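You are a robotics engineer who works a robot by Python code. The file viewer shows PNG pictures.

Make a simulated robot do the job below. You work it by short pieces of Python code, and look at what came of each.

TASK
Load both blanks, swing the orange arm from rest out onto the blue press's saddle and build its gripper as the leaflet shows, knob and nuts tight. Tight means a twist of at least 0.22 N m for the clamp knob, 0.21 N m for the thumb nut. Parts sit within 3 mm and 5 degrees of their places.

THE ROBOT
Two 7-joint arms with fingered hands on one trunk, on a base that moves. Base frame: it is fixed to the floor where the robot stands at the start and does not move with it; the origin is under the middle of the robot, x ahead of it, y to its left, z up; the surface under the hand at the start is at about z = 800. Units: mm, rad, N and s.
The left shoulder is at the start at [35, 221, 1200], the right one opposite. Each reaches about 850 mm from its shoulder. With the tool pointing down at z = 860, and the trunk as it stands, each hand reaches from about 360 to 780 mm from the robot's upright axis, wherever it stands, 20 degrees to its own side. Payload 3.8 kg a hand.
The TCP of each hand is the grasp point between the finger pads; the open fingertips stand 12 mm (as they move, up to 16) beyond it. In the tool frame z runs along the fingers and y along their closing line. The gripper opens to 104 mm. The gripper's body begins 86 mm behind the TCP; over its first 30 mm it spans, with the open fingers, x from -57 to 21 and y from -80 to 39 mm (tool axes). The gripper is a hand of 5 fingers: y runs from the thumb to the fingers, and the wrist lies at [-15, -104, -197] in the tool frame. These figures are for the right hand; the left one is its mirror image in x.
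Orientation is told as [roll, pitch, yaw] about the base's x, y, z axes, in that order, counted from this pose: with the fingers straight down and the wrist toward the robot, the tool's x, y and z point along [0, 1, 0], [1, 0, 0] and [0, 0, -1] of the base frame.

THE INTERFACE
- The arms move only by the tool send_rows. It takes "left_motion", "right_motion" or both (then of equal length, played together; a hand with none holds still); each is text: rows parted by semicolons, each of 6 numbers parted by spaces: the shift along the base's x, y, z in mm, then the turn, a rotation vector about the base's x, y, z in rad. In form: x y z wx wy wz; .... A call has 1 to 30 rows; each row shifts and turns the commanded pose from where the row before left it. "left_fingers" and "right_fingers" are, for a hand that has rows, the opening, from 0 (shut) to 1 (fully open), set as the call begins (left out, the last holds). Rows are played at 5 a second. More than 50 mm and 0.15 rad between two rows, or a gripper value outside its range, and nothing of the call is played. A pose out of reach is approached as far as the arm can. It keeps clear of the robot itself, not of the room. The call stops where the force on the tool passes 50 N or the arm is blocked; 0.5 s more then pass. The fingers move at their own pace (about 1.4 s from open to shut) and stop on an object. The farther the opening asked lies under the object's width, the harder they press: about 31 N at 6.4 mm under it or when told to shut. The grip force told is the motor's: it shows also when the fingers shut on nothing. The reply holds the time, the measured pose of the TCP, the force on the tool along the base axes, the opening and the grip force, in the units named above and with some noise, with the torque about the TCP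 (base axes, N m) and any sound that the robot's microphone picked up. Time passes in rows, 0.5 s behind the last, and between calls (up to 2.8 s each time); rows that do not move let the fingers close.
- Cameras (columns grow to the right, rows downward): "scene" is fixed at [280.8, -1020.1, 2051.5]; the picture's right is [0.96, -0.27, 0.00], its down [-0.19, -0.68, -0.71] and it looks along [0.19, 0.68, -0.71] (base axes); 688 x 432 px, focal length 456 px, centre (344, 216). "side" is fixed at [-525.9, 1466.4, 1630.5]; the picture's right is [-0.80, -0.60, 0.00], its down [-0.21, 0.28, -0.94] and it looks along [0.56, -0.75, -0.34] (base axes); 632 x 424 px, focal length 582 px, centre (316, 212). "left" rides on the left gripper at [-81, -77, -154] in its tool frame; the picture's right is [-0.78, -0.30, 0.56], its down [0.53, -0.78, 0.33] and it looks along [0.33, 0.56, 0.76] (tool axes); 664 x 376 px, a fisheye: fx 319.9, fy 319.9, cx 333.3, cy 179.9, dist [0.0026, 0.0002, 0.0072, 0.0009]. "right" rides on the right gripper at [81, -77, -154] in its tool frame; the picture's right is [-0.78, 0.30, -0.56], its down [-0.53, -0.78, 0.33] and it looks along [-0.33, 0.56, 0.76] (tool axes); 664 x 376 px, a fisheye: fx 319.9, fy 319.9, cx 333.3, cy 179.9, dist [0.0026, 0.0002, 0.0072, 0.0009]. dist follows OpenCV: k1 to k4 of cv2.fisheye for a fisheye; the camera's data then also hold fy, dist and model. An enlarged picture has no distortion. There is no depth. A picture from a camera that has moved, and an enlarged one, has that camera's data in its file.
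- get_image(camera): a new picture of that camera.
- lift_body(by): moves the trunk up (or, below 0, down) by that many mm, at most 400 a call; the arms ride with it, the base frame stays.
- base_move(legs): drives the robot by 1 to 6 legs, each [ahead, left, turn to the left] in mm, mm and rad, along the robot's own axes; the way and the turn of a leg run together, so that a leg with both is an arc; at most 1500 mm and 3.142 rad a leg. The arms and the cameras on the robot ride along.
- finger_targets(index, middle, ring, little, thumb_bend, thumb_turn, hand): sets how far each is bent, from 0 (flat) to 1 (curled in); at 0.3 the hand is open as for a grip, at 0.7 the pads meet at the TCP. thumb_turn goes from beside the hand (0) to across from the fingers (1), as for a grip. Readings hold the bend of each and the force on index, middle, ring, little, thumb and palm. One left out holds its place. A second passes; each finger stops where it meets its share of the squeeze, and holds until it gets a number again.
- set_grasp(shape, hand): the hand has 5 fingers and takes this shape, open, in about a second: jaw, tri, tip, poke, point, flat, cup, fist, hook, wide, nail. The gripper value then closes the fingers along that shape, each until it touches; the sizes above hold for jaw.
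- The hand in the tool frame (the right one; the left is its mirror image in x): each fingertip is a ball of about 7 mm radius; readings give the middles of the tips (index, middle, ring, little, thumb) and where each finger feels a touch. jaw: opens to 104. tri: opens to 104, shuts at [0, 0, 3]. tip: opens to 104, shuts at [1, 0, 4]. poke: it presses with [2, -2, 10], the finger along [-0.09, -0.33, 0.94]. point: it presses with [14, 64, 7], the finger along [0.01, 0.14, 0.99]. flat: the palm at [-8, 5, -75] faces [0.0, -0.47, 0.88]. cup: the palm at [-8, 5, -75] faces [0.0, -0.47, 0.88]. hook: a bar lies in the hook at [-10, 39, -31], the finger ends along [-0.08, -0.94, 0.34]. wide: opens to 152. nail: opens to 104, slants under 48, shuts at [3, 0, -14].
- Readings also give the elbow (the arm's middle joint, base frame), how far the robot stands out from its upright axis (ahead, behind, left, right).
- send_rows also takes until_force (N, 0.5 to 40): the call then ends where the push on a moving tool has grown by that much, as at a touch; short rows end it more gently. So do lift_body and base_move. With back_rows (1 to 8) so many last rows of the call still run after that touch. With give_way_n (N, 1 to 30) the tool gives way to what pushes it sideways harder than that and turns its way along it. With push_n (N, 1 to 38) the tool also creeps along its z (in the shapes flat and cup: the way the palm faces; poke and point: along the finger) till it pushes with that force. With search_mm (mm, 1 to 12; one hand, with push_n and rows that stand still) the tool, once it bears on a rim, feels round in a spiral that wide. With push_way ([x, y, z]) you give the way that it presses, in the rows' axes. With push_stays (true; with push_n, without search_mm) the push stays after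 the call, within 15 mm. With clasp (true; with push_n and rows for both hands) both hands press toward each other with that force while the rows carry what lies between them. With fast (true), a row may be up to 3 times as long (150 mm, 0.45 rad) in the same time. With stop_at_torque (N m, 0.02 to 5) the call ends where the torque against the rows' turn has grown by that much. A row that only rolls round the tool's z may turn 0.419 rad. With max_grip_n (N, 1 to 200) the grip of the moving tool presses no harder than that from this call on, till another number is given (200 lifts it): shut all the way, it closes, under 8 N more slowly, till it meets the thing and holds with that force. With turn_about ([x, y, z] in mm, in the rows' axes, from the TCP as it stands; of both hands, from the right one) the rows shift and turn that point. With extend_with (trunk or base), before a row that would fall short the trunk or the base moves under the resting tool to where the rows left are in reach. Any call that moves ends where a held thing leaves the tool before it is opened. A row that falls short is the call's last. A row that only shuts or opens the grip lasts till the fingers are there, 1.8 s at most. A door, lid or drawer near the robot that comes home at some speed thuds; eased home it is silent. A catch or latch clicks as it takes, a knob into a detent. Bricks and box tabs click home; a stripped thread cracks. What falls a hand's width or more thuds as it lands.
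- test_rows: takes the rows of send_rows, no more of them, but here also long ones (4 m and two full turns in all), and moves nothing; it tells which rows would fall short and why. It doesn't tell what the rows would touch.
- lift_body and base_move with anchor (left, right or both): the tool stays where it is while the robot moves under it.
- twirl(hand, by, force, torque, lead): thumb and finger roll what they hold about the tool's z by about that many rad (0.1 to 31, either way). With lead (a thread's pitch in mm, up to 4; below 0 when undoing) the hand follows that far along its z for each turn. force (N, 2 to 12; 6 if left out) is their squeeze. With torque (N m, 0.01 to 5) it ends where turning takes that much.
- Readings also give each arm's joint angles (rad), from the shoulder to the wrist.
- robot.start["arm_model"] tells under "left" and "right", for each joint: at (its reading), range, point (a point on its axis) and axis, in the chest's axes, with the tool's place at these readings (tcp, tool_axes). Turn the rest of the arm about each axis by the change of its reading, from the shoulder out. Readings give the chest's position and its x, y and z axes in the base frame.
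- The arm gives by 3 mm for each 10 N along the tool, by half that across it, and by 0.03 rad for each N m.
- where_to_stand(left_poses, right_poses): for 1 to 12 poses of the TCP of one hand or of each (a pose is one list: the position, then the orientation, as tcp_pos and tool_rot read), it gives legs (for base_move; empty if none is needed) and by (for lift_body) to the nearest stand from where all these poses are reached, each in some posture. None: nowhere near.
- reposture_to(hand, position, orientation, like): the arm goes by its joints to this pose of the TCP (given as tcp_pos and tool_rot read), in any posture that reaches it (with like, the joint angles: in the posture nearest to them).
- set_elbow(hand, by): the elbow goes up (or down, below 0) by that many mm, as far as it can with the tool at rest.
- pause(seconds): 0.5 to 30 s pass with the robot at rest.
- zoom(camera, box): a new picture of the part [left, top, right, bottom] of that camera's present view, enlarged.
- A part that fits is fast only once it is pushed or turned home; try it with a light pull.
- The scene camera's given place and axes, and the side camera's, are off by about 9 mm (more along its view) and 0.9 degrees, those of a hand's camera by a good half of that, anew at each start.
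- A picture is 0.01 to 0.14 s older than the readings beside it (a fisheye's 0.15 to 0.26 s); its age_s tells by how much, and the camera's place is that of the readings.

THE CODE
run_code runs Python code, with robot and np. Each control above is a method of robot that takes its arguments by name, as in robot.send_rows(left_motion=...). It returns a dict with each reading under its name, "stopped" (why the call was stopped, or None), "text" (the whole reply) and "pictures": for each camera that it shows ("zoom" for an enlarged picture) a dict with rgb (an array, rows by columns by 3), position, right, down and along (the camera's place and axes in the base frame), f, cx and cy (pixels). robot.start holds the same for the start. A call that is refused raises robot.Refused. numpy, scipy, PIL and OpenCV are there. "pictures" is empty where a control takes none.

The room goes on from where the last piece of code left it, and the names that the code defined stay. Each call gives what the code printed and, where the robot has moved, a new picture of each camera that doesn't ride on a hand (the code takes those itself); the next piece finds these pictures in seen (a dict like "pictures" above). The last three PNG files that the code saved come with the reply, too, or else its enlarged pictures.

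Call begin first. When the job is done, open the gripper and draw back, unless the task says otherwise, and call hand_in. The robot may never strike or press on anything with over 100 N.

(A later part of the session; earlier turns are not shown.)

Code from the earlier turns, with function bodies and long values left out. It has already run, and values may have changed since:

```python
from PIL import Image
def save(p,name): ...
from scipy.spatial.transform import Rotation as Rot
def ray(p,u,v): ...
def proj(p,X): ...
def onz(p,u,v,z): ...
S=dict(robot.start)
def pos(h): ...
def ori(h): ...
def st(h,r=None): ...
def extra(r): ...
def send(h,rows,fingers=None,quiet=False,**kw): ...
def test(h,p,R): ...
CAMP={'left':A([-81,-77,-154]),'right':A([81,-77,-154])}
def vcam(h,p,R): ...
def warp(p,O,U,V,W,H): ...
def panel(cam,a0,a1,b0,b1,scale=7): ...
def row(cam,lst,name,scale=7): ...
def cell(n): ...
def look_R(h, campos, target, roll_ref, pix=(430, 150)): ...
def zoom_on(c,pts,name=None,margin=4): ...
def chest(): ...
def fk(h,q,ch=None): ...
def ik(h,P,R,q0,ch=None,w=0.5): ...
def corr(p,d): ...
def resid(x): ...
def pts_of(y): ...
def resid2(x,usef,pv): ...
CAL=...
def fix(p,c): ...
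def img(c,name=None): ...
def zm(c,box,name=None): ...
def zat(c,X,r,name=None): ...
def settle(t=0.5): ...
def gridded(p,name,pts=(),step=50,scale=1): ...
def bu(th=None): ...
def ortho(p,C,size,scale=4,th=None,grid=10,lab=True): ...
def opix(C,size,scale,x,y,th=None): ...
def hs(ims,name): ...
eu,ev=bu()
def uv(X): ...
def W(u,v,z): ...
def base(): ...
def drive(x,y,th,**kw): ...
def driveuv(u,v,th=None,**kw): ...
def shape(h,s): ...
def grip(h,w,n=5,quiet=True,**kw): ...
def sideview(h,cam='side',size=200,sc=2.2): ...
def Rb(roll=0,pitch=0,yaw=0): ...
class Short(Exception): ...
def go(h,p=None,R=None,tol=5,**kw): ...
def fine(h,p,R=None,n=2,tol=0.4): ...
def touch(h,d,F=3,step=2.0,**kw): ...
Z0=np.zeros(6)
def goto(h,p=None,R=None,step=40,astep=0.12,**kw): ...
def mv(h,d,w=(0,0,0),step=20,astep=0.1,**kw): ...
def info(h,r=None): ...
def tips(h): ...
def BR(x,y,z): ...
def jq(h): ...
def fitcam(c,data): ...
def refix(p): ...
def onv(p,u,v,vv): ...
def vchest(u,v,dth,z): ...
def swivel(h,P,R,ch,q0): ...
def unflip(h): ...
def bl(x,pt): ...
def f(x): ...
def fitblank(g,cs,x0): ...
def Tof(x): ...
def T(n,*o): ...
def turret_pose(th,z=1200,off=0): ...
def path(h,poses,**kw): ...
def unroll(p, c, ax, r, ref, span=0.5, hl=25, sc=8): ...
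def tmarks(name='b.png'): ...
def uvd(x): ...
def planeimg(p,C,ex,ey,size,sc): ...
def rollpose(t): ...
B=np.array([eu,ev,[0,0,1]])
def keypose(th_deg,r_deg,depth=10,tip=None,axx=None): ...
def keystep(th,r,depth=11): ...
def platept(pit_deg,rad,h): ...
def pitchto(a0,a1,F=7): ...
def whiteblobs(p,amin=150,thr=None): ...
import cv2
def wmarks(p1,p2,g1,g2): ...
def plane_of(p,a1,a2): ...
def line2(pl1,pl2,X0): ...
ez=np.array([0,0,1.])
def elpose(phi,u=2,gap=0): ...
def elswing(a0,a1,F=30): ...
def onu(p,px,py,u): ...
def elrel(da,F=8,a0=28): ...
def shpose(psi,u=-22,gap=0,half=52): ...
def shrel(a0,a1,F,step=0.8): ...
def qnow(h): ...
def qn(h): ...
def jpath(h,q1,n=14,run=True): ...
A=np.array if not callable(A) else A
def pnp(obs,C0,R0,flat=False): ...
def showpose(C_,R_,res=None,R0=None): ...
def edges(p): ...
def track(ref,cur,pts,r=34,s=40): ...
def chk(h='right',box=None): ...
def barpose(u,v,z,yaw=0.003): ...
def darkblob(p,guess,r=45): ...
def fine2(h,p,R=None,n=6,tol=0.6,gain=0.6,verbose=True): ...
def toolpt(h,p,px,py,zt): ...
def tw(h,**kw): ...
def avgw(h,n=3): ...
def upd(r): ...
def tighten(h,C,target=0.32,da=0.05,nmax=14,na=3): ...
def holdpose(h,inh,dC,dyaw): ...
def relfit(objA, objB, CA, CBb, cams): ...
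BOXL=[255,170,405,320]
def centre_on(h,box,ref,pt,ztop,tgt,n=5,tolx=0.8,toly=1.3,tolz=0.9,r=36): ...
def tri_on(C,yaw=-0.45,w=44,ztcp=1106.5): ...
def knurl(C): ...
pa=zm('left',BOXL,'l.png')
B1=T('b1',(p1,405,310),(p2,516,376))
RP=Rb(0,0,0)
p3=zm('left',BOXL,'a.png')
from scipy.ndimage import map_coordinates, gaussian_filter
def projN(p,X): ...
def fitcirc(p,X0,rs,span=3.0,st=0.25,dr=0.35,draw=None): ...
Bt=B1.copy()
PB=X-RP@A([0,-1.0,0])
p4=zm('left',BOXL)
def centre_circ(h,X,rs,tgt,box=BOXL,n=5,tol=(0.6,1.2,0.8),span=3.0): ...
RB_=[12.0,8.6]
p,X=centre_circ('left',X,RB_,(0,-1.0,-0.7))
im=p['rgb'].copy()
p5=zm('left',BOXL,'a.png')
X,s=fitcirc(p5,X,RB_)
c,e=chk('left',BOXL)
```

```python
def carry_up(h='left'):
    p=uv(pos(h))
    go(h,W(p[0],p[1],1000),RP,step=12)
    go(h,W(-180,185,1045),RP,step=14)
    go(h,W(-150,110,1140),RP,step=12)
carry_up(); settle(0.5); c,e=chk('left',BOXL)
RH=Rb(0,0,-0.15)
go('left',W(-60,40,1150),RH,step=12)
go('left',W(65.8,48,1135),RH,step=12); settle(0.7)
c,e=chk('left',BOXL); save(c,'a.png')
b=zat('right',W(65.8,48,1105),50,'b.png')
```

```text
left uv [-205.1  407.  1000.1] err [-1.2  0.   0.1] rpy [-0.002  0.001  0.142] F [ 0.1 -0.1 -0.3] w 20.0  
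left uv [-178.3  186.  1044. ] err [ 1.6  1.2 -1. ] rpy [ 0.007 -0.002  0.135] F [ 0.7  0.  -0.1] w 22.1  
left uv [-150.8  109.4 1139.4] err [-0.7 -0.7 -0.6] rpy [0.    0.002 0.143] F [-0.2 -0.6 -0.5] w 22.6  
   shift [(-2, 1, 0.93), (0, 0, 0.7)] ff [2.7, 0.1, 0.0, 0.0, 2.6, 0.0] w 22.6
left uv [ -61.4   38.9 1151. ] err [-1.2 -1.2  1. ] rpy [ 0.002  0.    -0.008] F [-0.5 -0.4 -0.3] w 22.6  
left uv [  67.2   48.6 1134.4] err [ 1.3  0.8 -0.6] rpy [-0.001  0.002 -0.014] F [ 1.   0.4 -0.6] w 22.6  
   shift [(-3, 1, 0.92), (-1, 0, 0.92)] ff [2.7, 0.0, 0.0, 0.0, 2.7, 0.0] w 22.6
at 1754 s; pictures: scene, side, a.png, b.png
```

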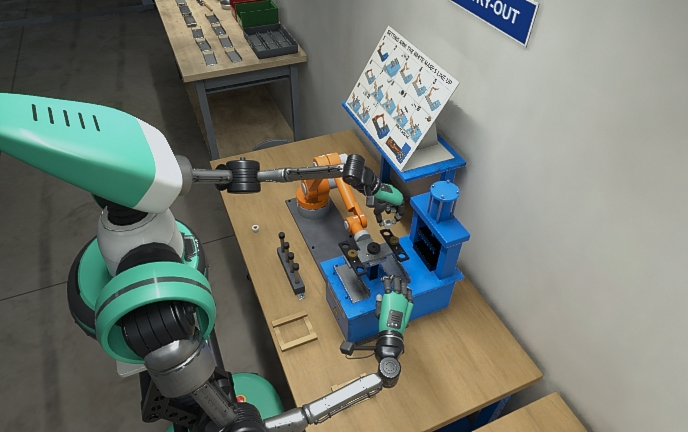

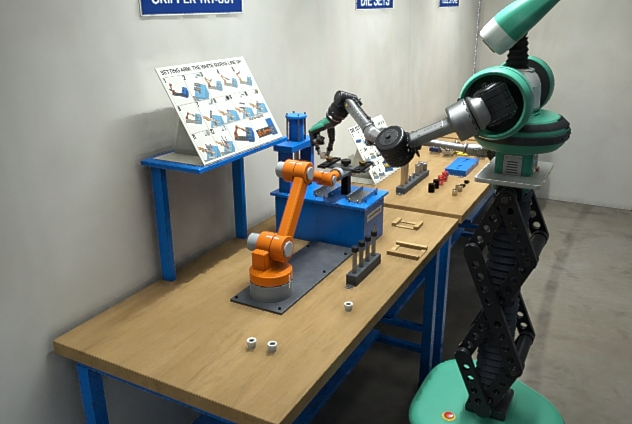

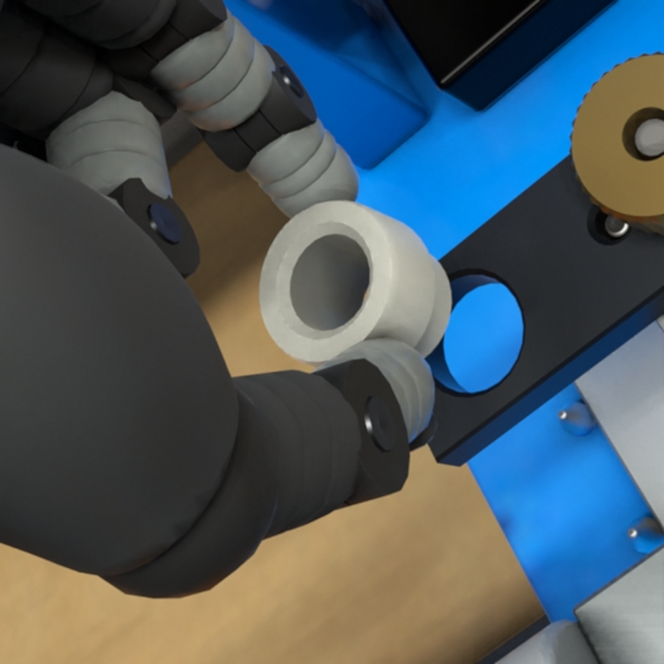

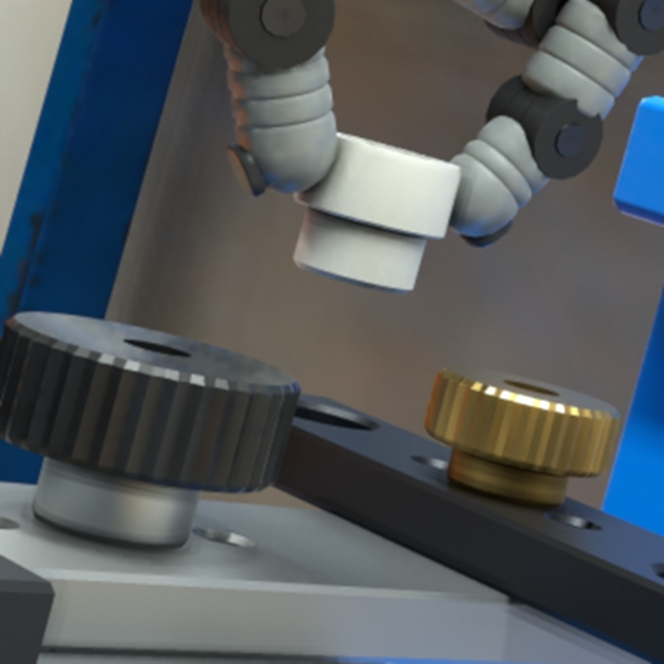

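```python
H0=W(65.8,48.5,1091.6)
for r in [9.5,10,10.5,11,11.5,12]:
    X,s=fitcirc(c,H0,[r]); print(r,uv(X).round(1),round(s,2))
im=c['rgb'].copy(); HX,s=fitcirc(c,H0,[11],draw=im)
TX=T('top',(c,331,283),(b,396,149))
Xb,s=fitcirc(c,TX,RB_,draw=im); print('bush',uv(Xb).round(1),'in tool',ori('left').T@(Xb-pos('left')))
T('hole',(c,*proj(c,HX)),(b,332,413))
im2=b['rgb'].copy()
th=np.linspace(0,2*np.pi,48); U=np.stack([np.cos(th),np.sin(th),0*th],-1)
for C_,r_ in [(HX,11),(Xb,12),(Xb-12*ez,12),(Xb-22*ez,9.8)]:
    for q in projN(b,C_+U*r_): cv2.circle(im2,(int(q[0]),int(q[1])),1,(255,0,0),-1)
for C_,r_ in [(Xb-12*ez,12),(Xb-22*ez,9.8)]:
    for q in projN(c,C_+U*r_): cv2.circle(im,(int(q[0]),int(q[1])),1,(0,255,0),-1)
hs([im,im2],'x.png')
```

```text
9.5 [  65.2   48.1 1091.6] 9.78
10 [  65.7   48.  1091.6] 11.14
10.5 [  66.3   48.4 1091.6] 9.33
11 [  66.6   48.9 1091.6] 8.18
11.5 [  67.2   49.3 1091.6] 7.25
12 [  67.2   49.8 1091.6] 6.15
top [  66.3   48.3 1134.3] [0.3, 0.3]
bush [  67.5   49.4 1134.3] in tool [ 0.549 -0.082  0.277]
hole [  67.9   48.9 1090.3] [0.9, 0.9]
at 1754 s; pictures: x.png
```

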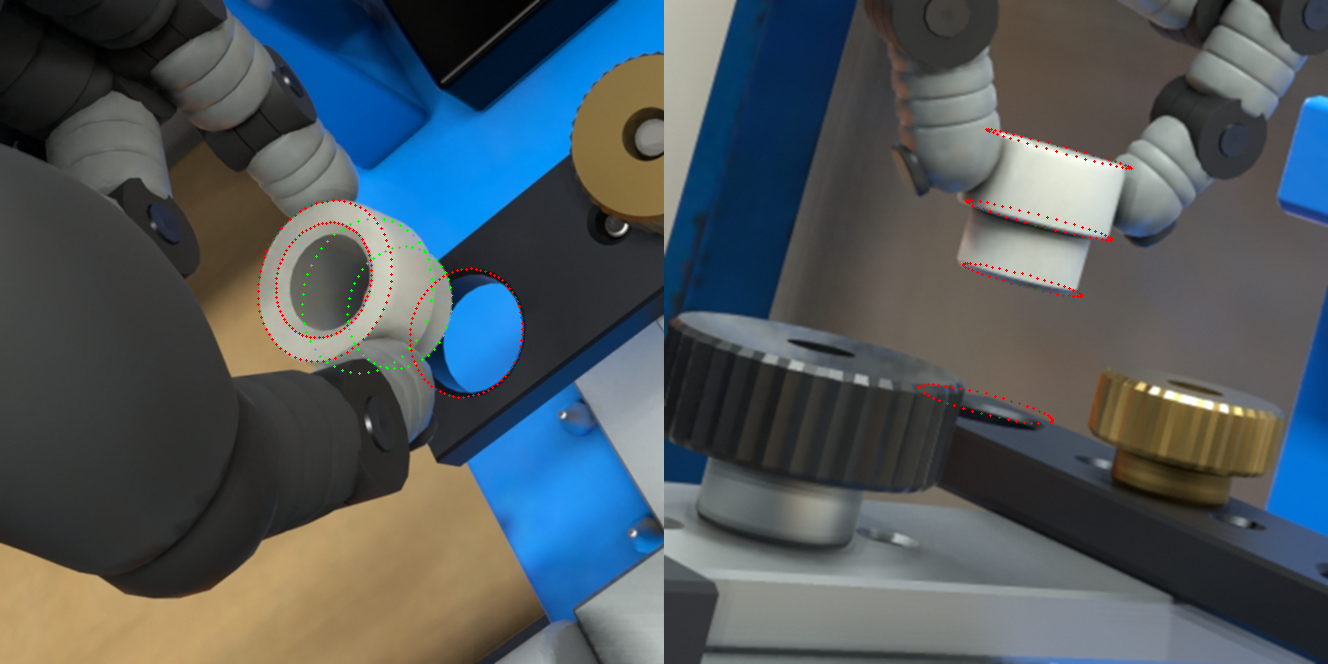

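```python
INH=A([0.55,-0.1,0.3])
def overlay(c,b,Xb,HX,name='x.png'):
    im=c['rgb'].copy(); im2=b['rgb'].copy()
    th=np.linspace(0,2*np.pi,48); U=np.stack([np.cos(th),np.sin(th),0*th],-1)
    for p,i_ in ((c,im),(b,im2)):
        for C_,r_,col in [(HX,11,(255,0,0)),(Xb,12,(0,200,0)),(Xb-22*ez,9.8,(0,200,0))]:
            for q in projN(p,C_+U*r_): cv2.circle(i_,(int(q[0]),int(q[1])),1,col,-1)
    hs([im,im2],name)
HT=W(67.2,49.3,1090.5)
P=HT+25*ez-RH@INH
go('left',P,RH,step=4); fine2('left',P,RH); settle(0.7)
c=zm('left',BOXL); b=zat('right',HT+10*ez,36)
Xb,s=fitcirc(c,pos('left')+ori('left')@INH,RB_); print('bush',uv(Xb).round(1),'in tool',ori('left').T@(Xb-pos('left')))
overlay(c,b,Xb,HT)
```

```text
left uv [  67.1   49.9 1115.3] err [-0.3  1.2 -0.5] rpy [-0.001  0.    -0.014] F [0.9 0.4 0.2] w 22.9  
left fine2 3 uv [  67.2   48.9 1115.6] err [-0.   0.2 -0.2] [-0.001  0.    -0.004]
bush [  67.8   52.1 1115.3] in tool [3.303 0.111 0.297]
at 1759 s; pictures: scene, side, x.png
```

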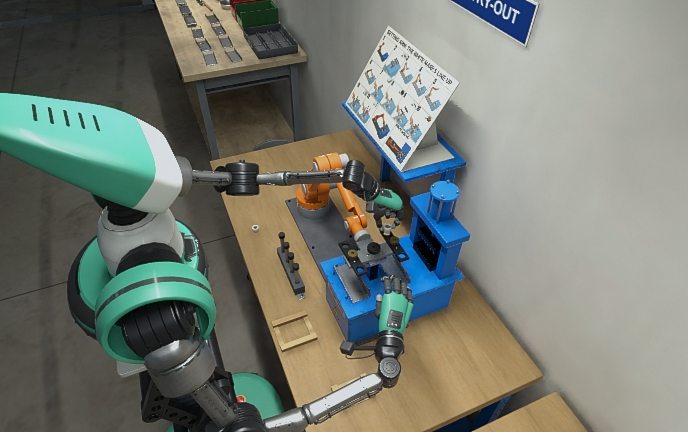

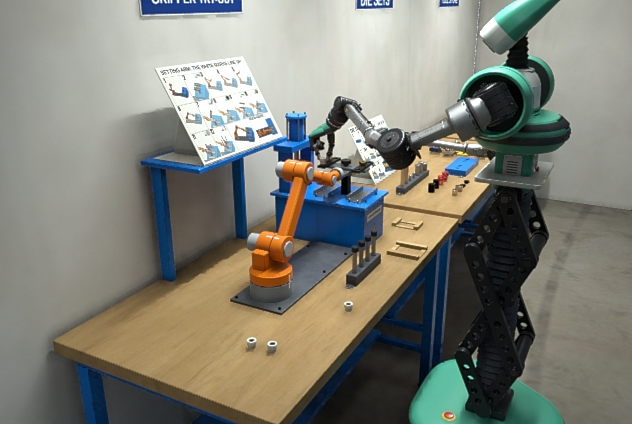

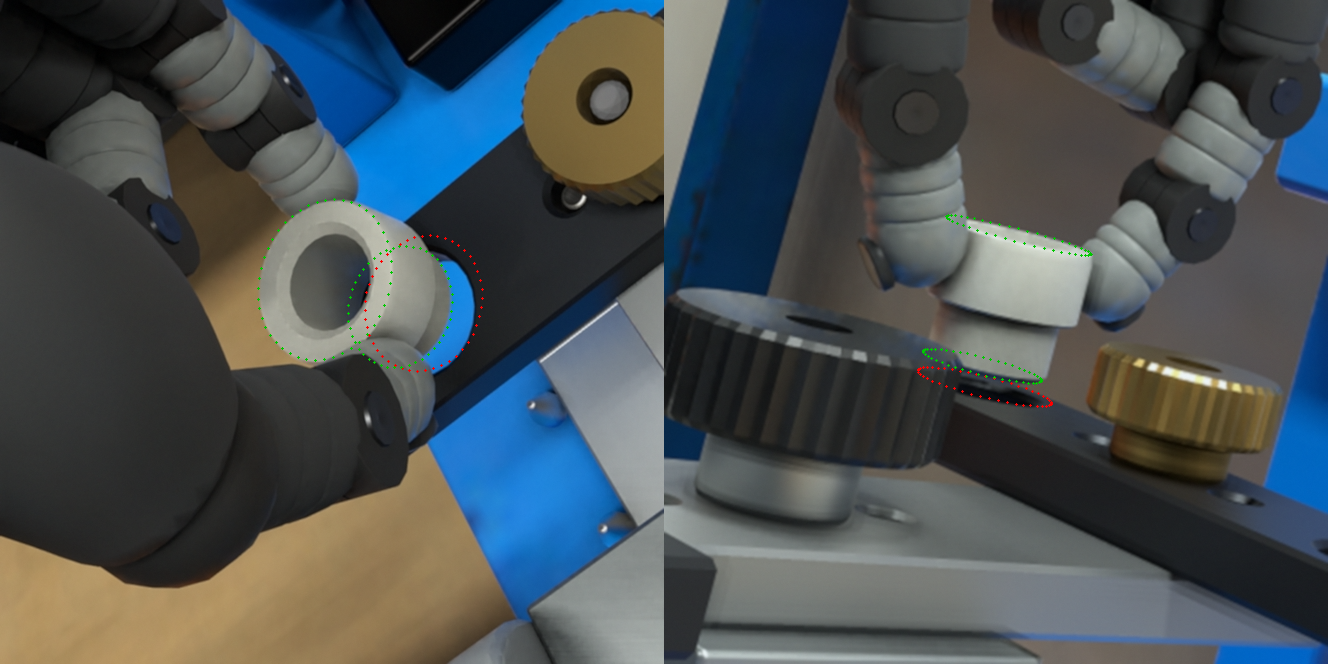

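```python
for r in [10,10.5,11]:
    X,s=fitcirc(c,HT+A([0,1.5,0]),[r]); print(r,uv(X).round(1),round(s,2))
for i in range(4):
    settle(0.5); c=zm('left',BOXL); print(uv(pos('left')).round(1), (ori('left').T@(c['position']-pos('left'))).round(1), uv(c['position']).round(1), uv(onz(c,326,280,1115.3)).round(1))
```

```text
10 [  66.1   50.7 1090.5] 8.62
10.5 [  66.5   51.2 1090.5] 10.17
11 [  67.    51.4 1090.5] 8.55
[  67.2   48.8 1115.6] [ -81.4  -81.2 -157.4] [ -25.6  -19.  1273.1] [  67.2   51.6 1115.3]
[  67.2   48.8 1115.6] [ -81.4  -81.2 -157.4] [ -25.6  -19.  1273.1] [  67.2   51.6 1115.3]
[  67.2   48.8 1115.6] [ -81.3  -81.2 -157.4] [ -25.5  -18.9 1273.1] [  67.2   51.7 1115.3]
[  67.2   48.8 1115.6] [ -81.3  -81.2 -157.4] [ -25.5  -18.9 1273.1] [  67.2   51.7 1115.3]
at 1761 s; pictures: scene, side, 2197_zoom.png, 2199_zoom.png, 2201_zoom.png
```

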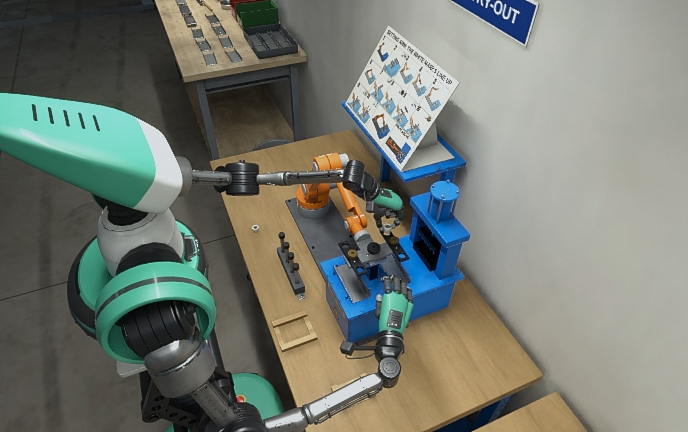

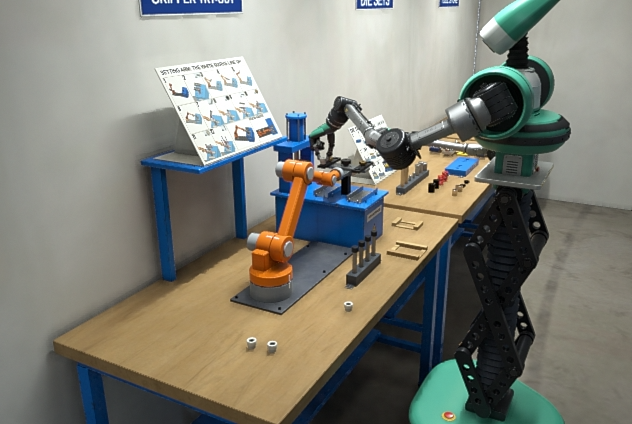

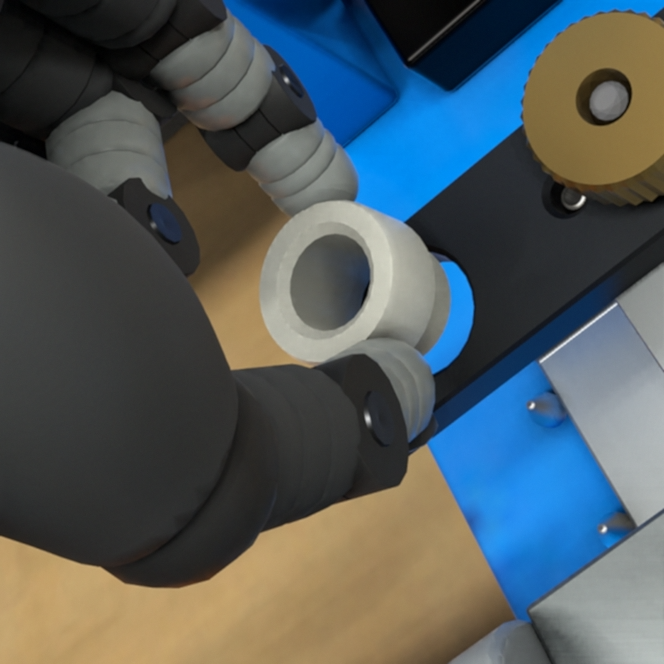

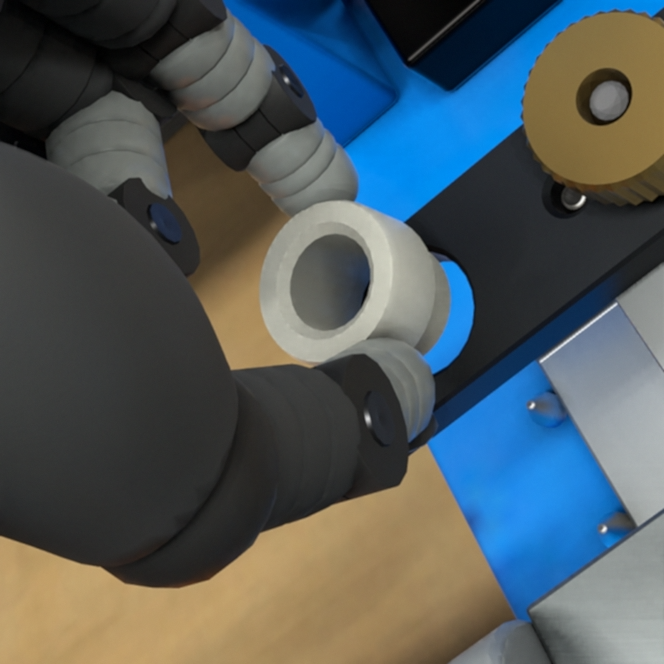

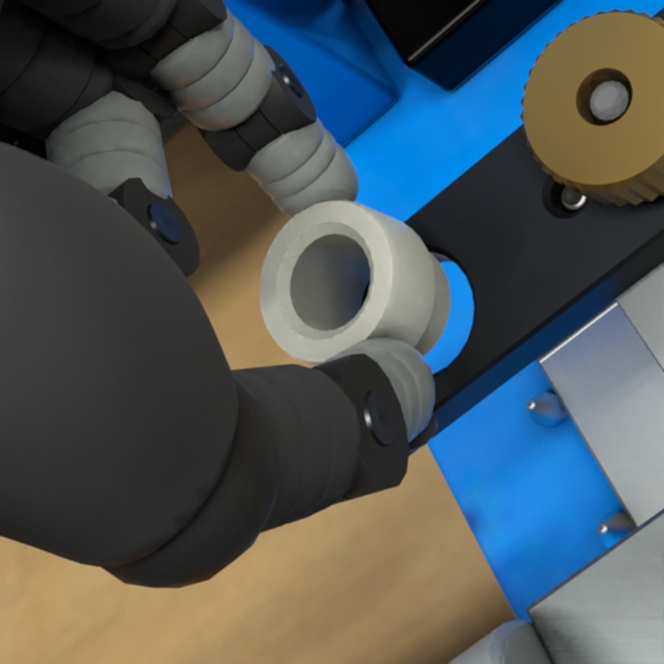

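```python
for n_,p in [('p3',p3),('p4',p4),('p5',p5),('c',c),('pa',pa)]:
    P_,R_=p['tool']; raw=p['raw']
    o,d=ray(p,326,280); dt=R_.T@d; ot=R_.T@(o-P_)
    print(n_,ot.round(2),(R_.T@p['along']).round(4),(R_.T@A(raw['along'])).round(4),(R_.T@(A(raw['position'])-P_)).round(2),(ot-dt*ot[2]/dt[2]).round(2), raw['along'],raw['f'])
```

```text
p3 [ -83.06  -81.34 -156.98] [0.326 0.558 0.763] [0.333 0.557 0.761] [ -81.13  -76.9  -153.57] [ 0.5  -0.61  0.  ] [ 0.502  0.409 -0.762] 1299.2
p4 [ -82.1   -80.55 -158.48] [0.328 0.556 0.764] [0.336 0.555 0.761] [ -80.16  -76.12 -155.06] [2.77 0.45 0.  ] [ 0.501  0.409 -0.763] 1299.2
p5 [ -80.97  -79.98 -156.68] [0.328 0.557 0.763] [0.336 0.555 0.761] [ -79.03  -75.55 -153.27] [3.  0.3 0. ] [ 0.502  0.409 -0.762] 1299.2
c [ -81.27  -81.23 -157.43] [0.327 0.557 0.763] [0.334 0.556 0.761] [ -79.34  -76.8  -154.02] [ 2.73 -0.54  0.  ] [ 0.561  0.326 -0.761] 1299.2
pa [ -83.22  -80.99 -156.8 ] [0.327 0.555 0.764] [0.335 0.554 0.762] [ -81.28  -76.57 -153.38] [ 0.52 -0.98  0.  ] [ 0.644  0.078 -0.761] 1299.2
at 1761 s; pictures: none, as the robot has not moved
```

```python
print(CAMP)
def fix(p,c):
    q=corr(p,CAL[c]); q['raw']={k:v for k,v in p.items() if k!='rgb'}; q['cam']=c
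    if c in('left','right'):
        q['tool']=(pos(c),ori(c)); q['pos0']=q['position']; q['position']=pos(c)+ori(c)@CAMP[c]
    return q
settle(0.5); c=zm('left',BOXL)
Xb,s=fitcirc(c,pos('left')+ori('left')@INH,RB_); print('bush',uv(Xb).round(1),'in tool',ori('left').T@(Xb-pos('left')))
X,s=fitcirc(c,HT,[10.5]); print('hole',uv(X).round(1))
r=touch('left',-14*ez,F=1.8,step=0.7)
settle(0.5); c=zm('left',BOXL); b=zat('right',HT+10*ez,36); print(uv(pos('left')),avgw('left',2)); hs([c['rgb'],b['rgb']],'x.png')
```

```text
{'left': array([ -81.,  -77., -154.]), 'right': array([  81.,  -77., -154.])}
bush [  69.8   50.3 1115.3] in tool [1.835 2.382 0.299]
hole [  69.    49.6 1090.5]
left touch uv [  68.1   48.4 1102.4] F [-0.6 -1.   1.1] M [ 0.    0.02 -0.02] ff [1.8, 0.0, 0.0, 0.0, 2.3, 0.0] stopped in row 20 (left hand): the force on the tool changed by as much as was asked; the commanded pose now lies on the row's line, as far along as the tool got stopped in row 20 (left hand): the force on the tool changed by as much as was asked; the commanded pose now lies on the row's line, as far along as the tool got
[  67.677   48.834 1102.9  ] (array([-0.6, -0.2,  0. ]), array([ 0.015,  0.   , -0.005]))
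at 1768 s; pictures: scene, side, x.png
```

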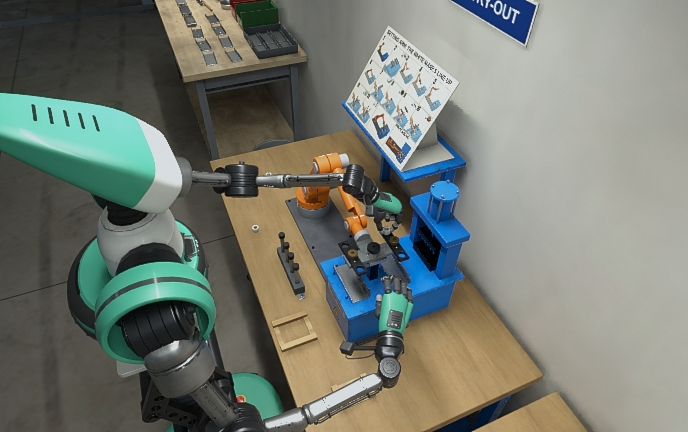

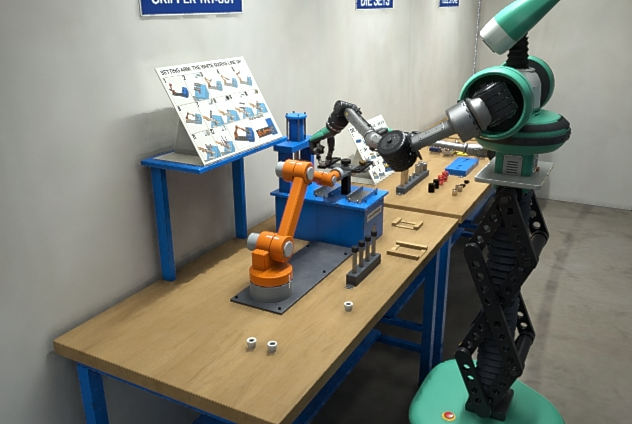

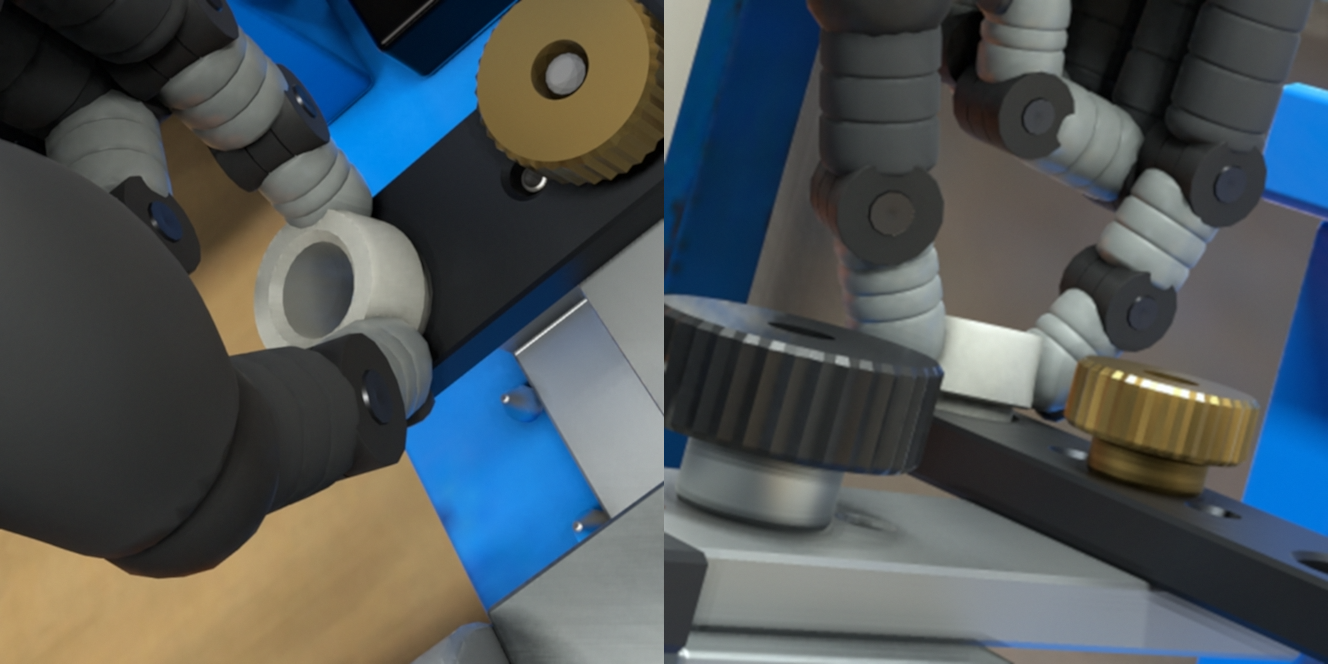

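```python
CAMC={'left':A([-83.1,-81.2,-156.9])}
settle(0.5); b=zat('right',HT+6*ez,18); print('right cam in tool',(ori('right').T@(b['pos0']-pos('right'))).round(1))
def fix(p,c):
    q=corr(p,CAL[c]); q['raw']={k:v for k,v in p.items() if k!='rgb'}; q['cam']=c
    if c in('left','right'):
        q['tool']=(pos(c),ori(c)); q['pos0']=q['position']
        if c in CAMC: q['position']=pos(c)+ori(c)@CAMC[c]
    return q
from scipy.optimize import minimize
def fitring(p,X0,rs,n0=ez,dr=0.35):
    g=gaussian_filter(p['rgb'].astype(float),(1.2,1.2,0)); th=np.linspace(0,2*np.pi,90,endpoint=False)
    U0=np.stack([np.cos(th),np.sin(th),0*th],-1)
    def mk(x):
        R=Rot.from_rotvec(eu*x[2]+ev*x[3]).as_matrix(); return X0+eu*x[0]+ev*x[1],U0@R.T,R
    def f(x):
        C,U,_=mk(x); sc=0
        for r in rs:
            a=projN(p,C+U*(r-dr)); b=projN(p,C+U*(r+dr)); s=0
            for c in range(3):
                s=s+np.abs(map_coordinates(g[...,c],[a[:,1],a[:,0]],order=1,mode='nearest')-map_coordinates(g[...,c],[b[:,1],b[:,0]],order=1,mode='nearest'))
            sc+=np.sqrt(s).mean()
        return -sc
    best=None; rng=np.random.default_rng(0)
    c0=[np.r_[rng.uniform(-3,3,2),rng.uniform(-0.3,0.3,2)] for i in range(1500)]+[np.zeros(4)]
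    c0.sort(key=f)
    for x0 in c0[:6]:
        r=minimize(f,x0,method='Nelder-Mead',options=dict(initial_simplex=np.vstack([x0,x0+np.diag([.5,.5,.05,.05])]),xatol=0.005,fatol=0.005))
        if best is None or r.fun<best.fun: best=r
    C,U,R=mk(best.x); return C,R@ez,U,-best.fun/len(rs)
c=zm('left',BOXL); C,n,U,s=fitring(c,pos('left')+ori('left')@INH,RB_); print(uv(C).round(1),(B@n).round(3),s)
im=c['rgb'].copy()
for r in RB_:
    for q in projN(c,C+U*r): cv2.circle(im,(int(q[0]),int(q[1])),1,(255,0,0),-1)
im2=b['rgb'].copy()
for C_,r in [(C,12),(C-12*n,12)]:
    for q in projN(b,C_+U*r): cv2.circle(im2,(int(q[0]),int(q[1])),1,(255,0,0),-1)
hs([im,im2],'x.png'); s1=zat('side',HT+6*ez,45,'b.png')
```

```text
right cam in tool [  77.4  -71.6 -150.1]
[  67.8   53.1 1100.7] [0.051 0.12  0.991] 7.061657451135613
at 1768 s; pictures: scene, side, x.png, b.png
```

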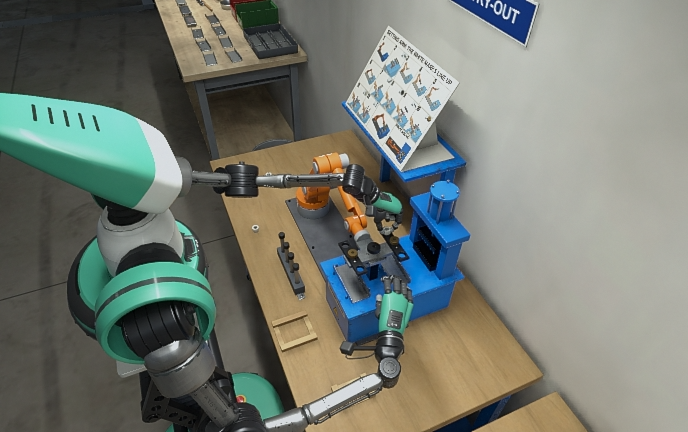

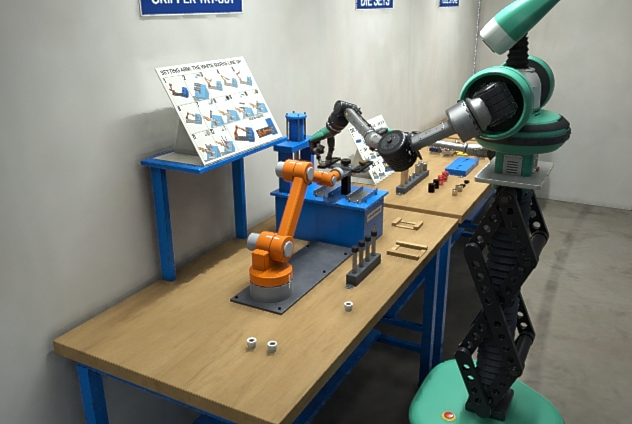

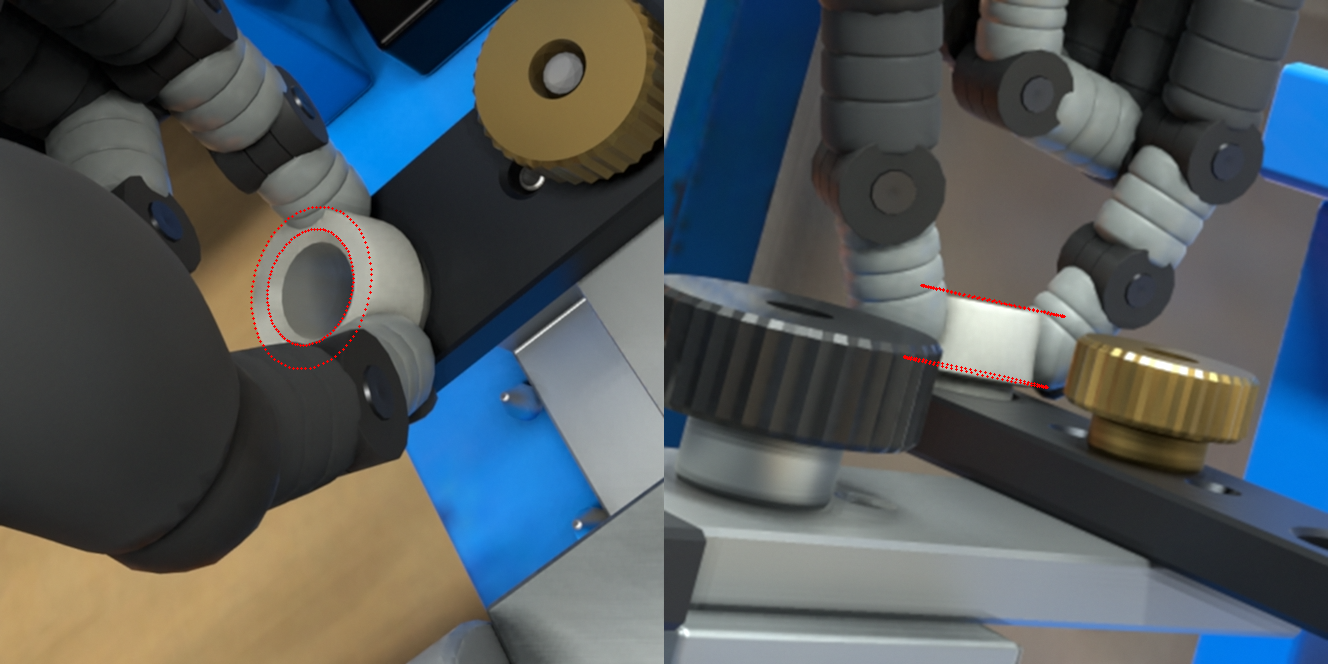

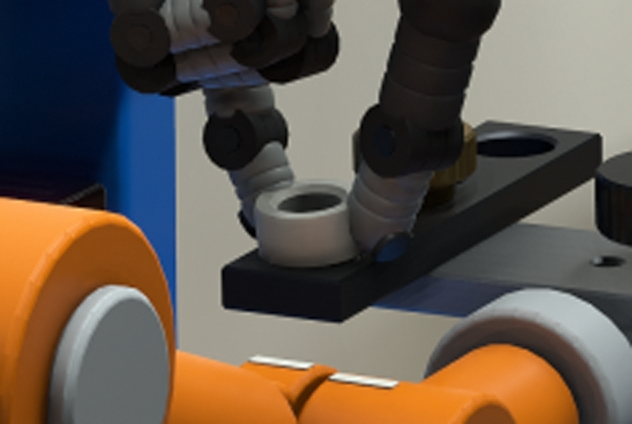

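```python
print(S['left_width']); tips('left')
grip('left',38,n=5,max_grip_n=6); settle(0.5)
go('left',pos('left')+25*ez,step=5); settle(0.7)
c=zm('left',BOXL); b=zat('right',HT+6*ez,18)
C,n,U,s=fitring(c,HT+12*ez,RB_); print(uv(C).round(1),(B@n).round(3),s)
hs([c['rgb'],b['rgb']],'x.png'); s1=zat('side',HT+6*ez,45,'b.png')
```

```text
13.8
  tips [[-0.9, 13.1, 4.4], [7.7, -4.2, -53.3], [24.9, -5.2, -61.1], [37.2, -7.2, -66.5], [-1.8, -15.2, 2.9]] touch [[-0.8, 12.4, 3.8], None, None, None, [-0.7, -12.2, 3.0]]
left uv [  67.3   47.7 1126.8] err [ 0.3 -2.6  0.6] rpy [-0.001  0.    -0.014] F [ 0.4 -0.6  0.5] w 35.8  
[  65.5   48.9 1102.5] [0.045 0.045 0.998] 11.348622274784855
at 1774 s; pictures: scene, side, x.png, b.png
```

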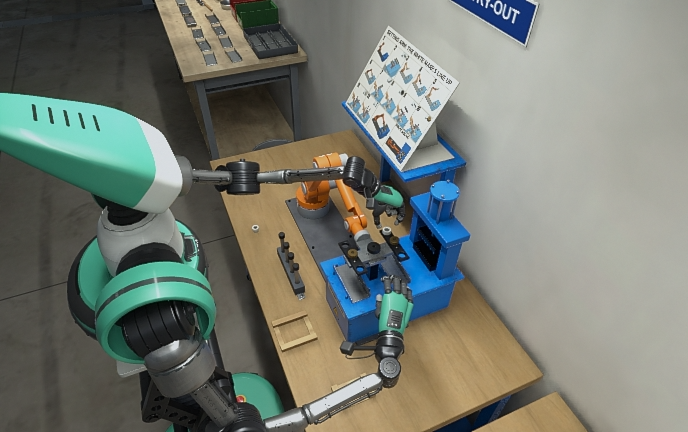

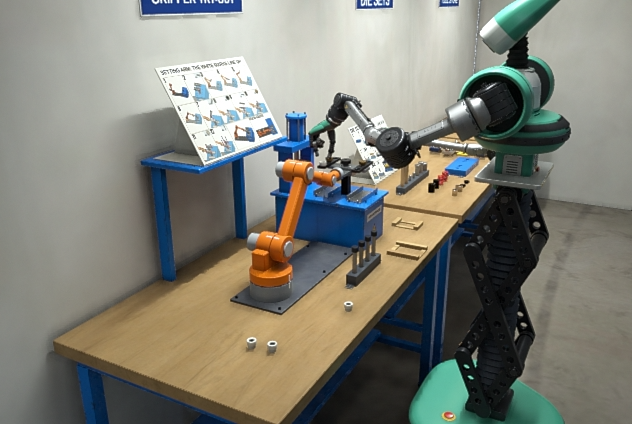

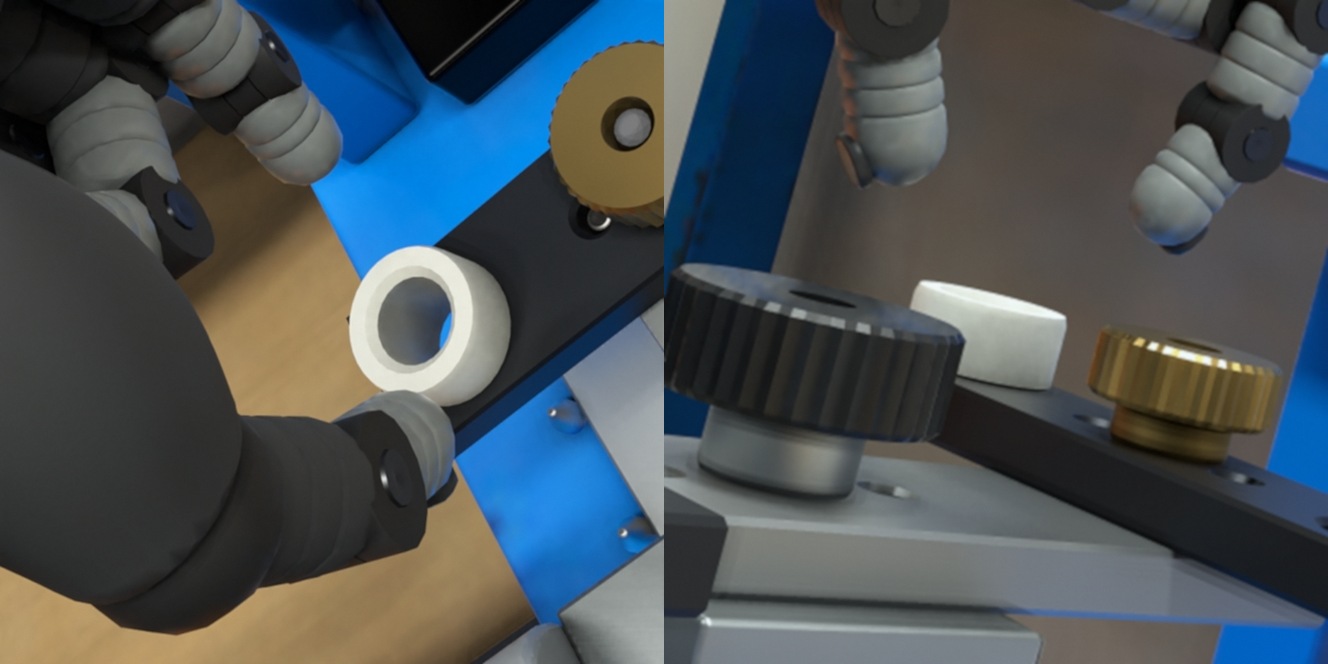

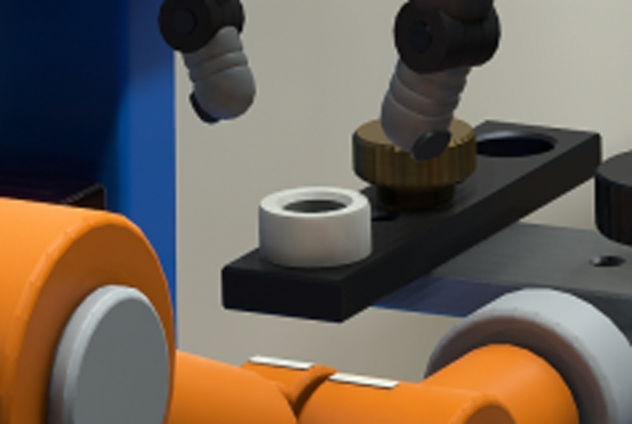

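```python
def drawtips(p,im,tp,col=(255,0,0)):
    P_,R_=p['tool']
    for t in tp:
        X=P_+R_@A(t); q=projN(p,X[None])[0]; rr=7*p['f']/np.linalg.norm(X-p['position'])
        cv2.circle(im,(int(q[0]),int(q[1])),int(rr),col,1); cv2.circle(im,(int(q[0]),int(q[1])),2,col,-1)
ft=S['left_fingertips']; im=c['rgb'].copy(); drawtips(c,im,[ft[0],ft[4]])
p5b=dict(p5); p5b['position']=p5['tool'][0]+p5['tool'][1]@CAMC['left']
im2=p5['rgb'].copy(); drawtips(p5b,im2,[[-0.1,17,4.2],[0.4,-18.1,3.2]]); drawtips(p5,im2,[[-0.1,17,4.2],[0.4,-18.1,3.2]],(0,255,0))
hs([im,im2],'x.png')
```

```text
at 1774 s; pictures: x.png
```

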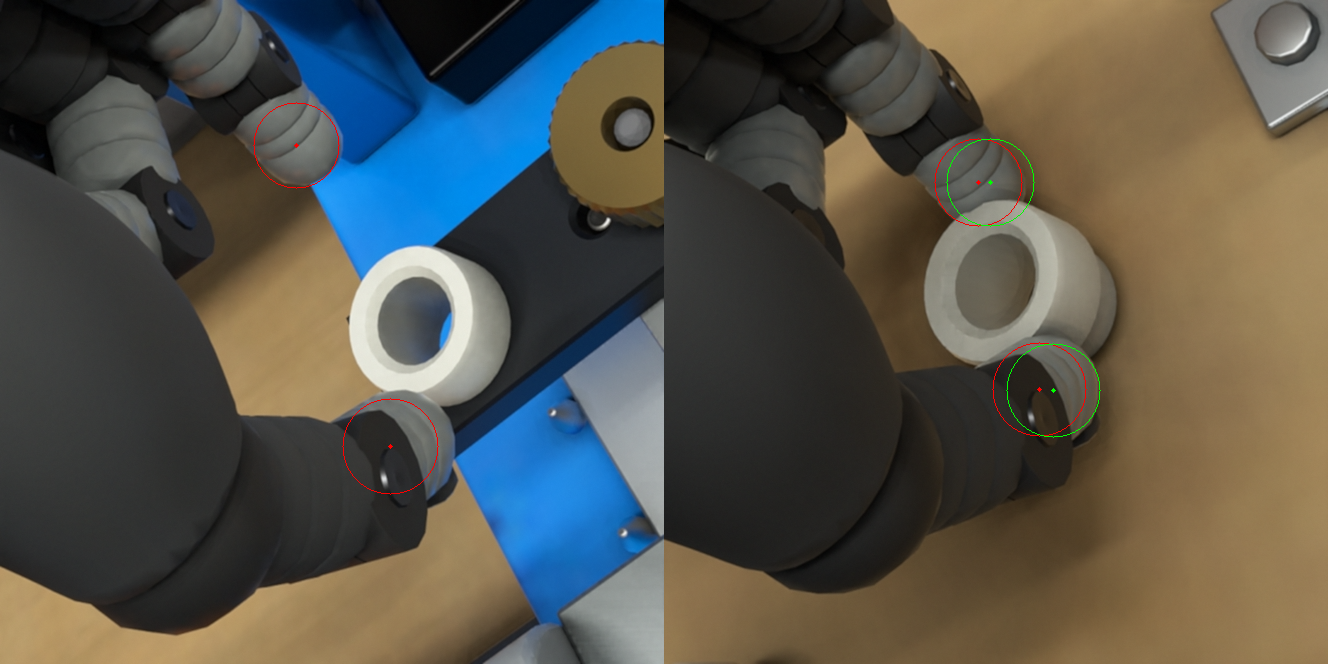

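```python
CAMC['left']=A([-82.3,-81.0,-156.9])
def go_down(uu,vv,h='left'):
    p=uv(pos(h))
    go(h,W(p[0],p[1],max(p[2],1155)),step=15)
    go(h,W(-60,50,1160),RP,step=30)
    go(h,W(-150,110,1140),RP,step=30)
    go(h,W(-180,185,1045),RP,step=30)
    go(h,W(uu,vv,1000),RP,step=40)
go_down(-243,484)
shape('left','tri'); grip('left',40,n=4,max_grip_n=7); tips('left')
go('left',W(-244,484.5,850),RP,step=25); settle(0.7)
p=zm('left',BOXL); im=p['rgb'].copy(); X,s=fitcirc(p,W(-245.4,484.5,822.7),RB_,draw=im,span=4); print(uv(X),s); Image.fromarray(im).save('a.png')
```

```text
left uv [  69.4   48.6 1155.4] err [2.  1.2 0.4] rpy [-0.001  0.    -0.014] F [ 0.1  0.1 -0.4] w 35.8  
left uv [ -62.6   51.5 1160.4] err [-2.8  1.2  0.4] rpy [0.002 0.    0.142] F [-0.3 -0.2 -0.3] w 36.1  
left uv [-149.4  108.1 1140.4] err [ 0.9 -1.8  0.4] rpy [0.002 0.    0.142] F [ 0.  -0.7  0.2] w 36.1  
left uv [-180.2  184.1 1045. ] err [-0.  -0.9  0. ] rpy [-0.001 -0.006  0.141] F [-1.1 -0.2 -0.4] w 36.1  
left uv [-243.6  485.8 1001.4] err [-0.8  1.7  1.4] rpy [-0.006  0.004  0.14 ] F [-0.3 -0.2 -0.4] w 36.1  
  tips [[-8.8, 27.0, 3.9], [9.2, 26.6, 3.7], [25.4, -7.6, -54.7], [35.8, -7.5, -61.5], [0.7, -27.0, 3.6]] touch None
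left uv [-245.1  483.3  849.3] err [-0.9 -1.3 -0.7] rpy [-0.001  0.003  0.139] F [-0.2 -0.1  0.7] w 39.6  
[-247.203  484.249  822.7  ] 11.324662637027757
at 1788 s; pictures: scene, side, a.png
```

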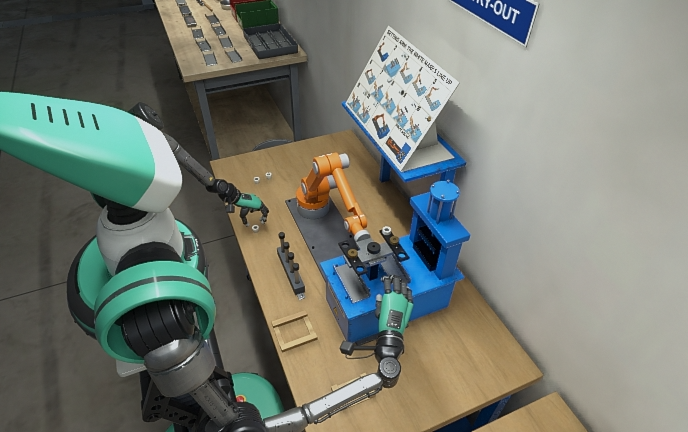

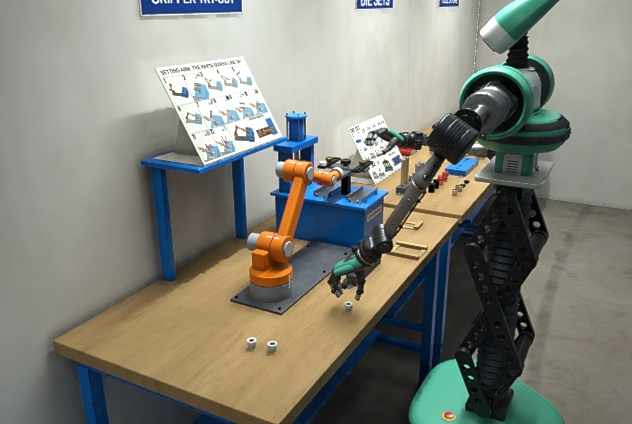

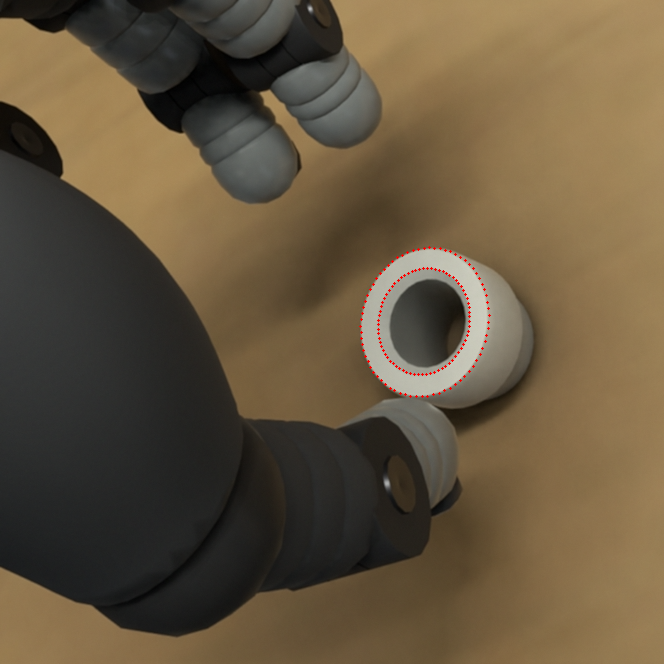

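```python
def pick_bush(X,R):
    tg=A([0.3,0.3,-1.7])
    P=X-R@tg
    go('left',P+14*ez,R,step=6)
    touch('left',P-pos('left'),F=3,step=2.5)
    p,X=centre_circ('left',X,RB_,tg,n=4,tol=(0.9,1.3,0.9))
    grip('left',0,n=12,max_grip_n=7); settle(0.5)
    print(S['left_width'],S['left_finger forces'],S['left_force']); tips('left')
    p=zm('left',BOXL); X,s=fitcirc(p,X,RB_); inh=ori('left').T@(X-pos('left')); print('in tool',inh.round(2),round(s,1))
    go('left',pos('left')+25*ez,step=5); settle(0.5)
    c=zm('left',BOXL); C,n,U,s=fitring(c,pos('left')+ori('left')@inh,RB_); print('lifted',(ori('left').T@(C-pos('left'))).round(2),(B@n).round(3),round(s,1),S['left_finger forces'],S['left_width'])
    s1=zat('side',pos('left'),45); hs([p['rgb'],c['rgb'],s1['rgb']],'x.png')
    return inh,c
INH,REF=pick_bush(X,RP)
```

```text
left uv [-246.8  484.1  833.6] err [ 0.7  0.2 -1.4] rpy [0.    0.003 0.139] F [0.7 0.6 0.6] w 39.6  
left touch uv [-246.1  484.6  822.2] F [0.1 1.1 0.3] M [0.   0.01 0.  ] ff [0.1, 0.0, 0.1, 0.0, 0.0, 0.0] None 
  centre 0 [-245.5  484.   822.7] 11.4 [-0.88  0.32  1.  ]
  centre 1 [-245.   485.5  822.7] 11.7 [0.9  0.61 0.7 ]
  centre 2 [-246.2  484.1  822.7] 11.3 [ 0.16 -0.6  -0.5 ]
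16.6 [4.0, 3.5, 0.0, 0.0, 7.0, 0.0] [0.2, -0.4, -0.1]
  tips [[-8.6, 13.8, 3.9], [8.4, 15.3, 4.0], [25.3, -4.0, -66.1], [37.2, -6.7, -70.1], [-0.6, -17.3, 3.1]] touch [[-5.6, 9.8, 4.7], [6.4, 10.6, 3.4], None, None, [0.3, -13.3, 3.0]]
in tool [ 1.03 -0.73 -2.2 ] 11.7
left uv [-245.2  485.4  846.5] err [0.5 1.8 1. ] rpy [-0.001  0.003  0.139] F [ 0.  -0.5  0.3] w 16.8  
lifted [ 0.58 -0.44 -2.2 ] [ 0.026 -0.02   0.999] 10.3 [4.3, 3.4, 0.0, 0.1, 7.2, 0.1] 17.2
at 1799 s; pictures: scene, side, x.png
```

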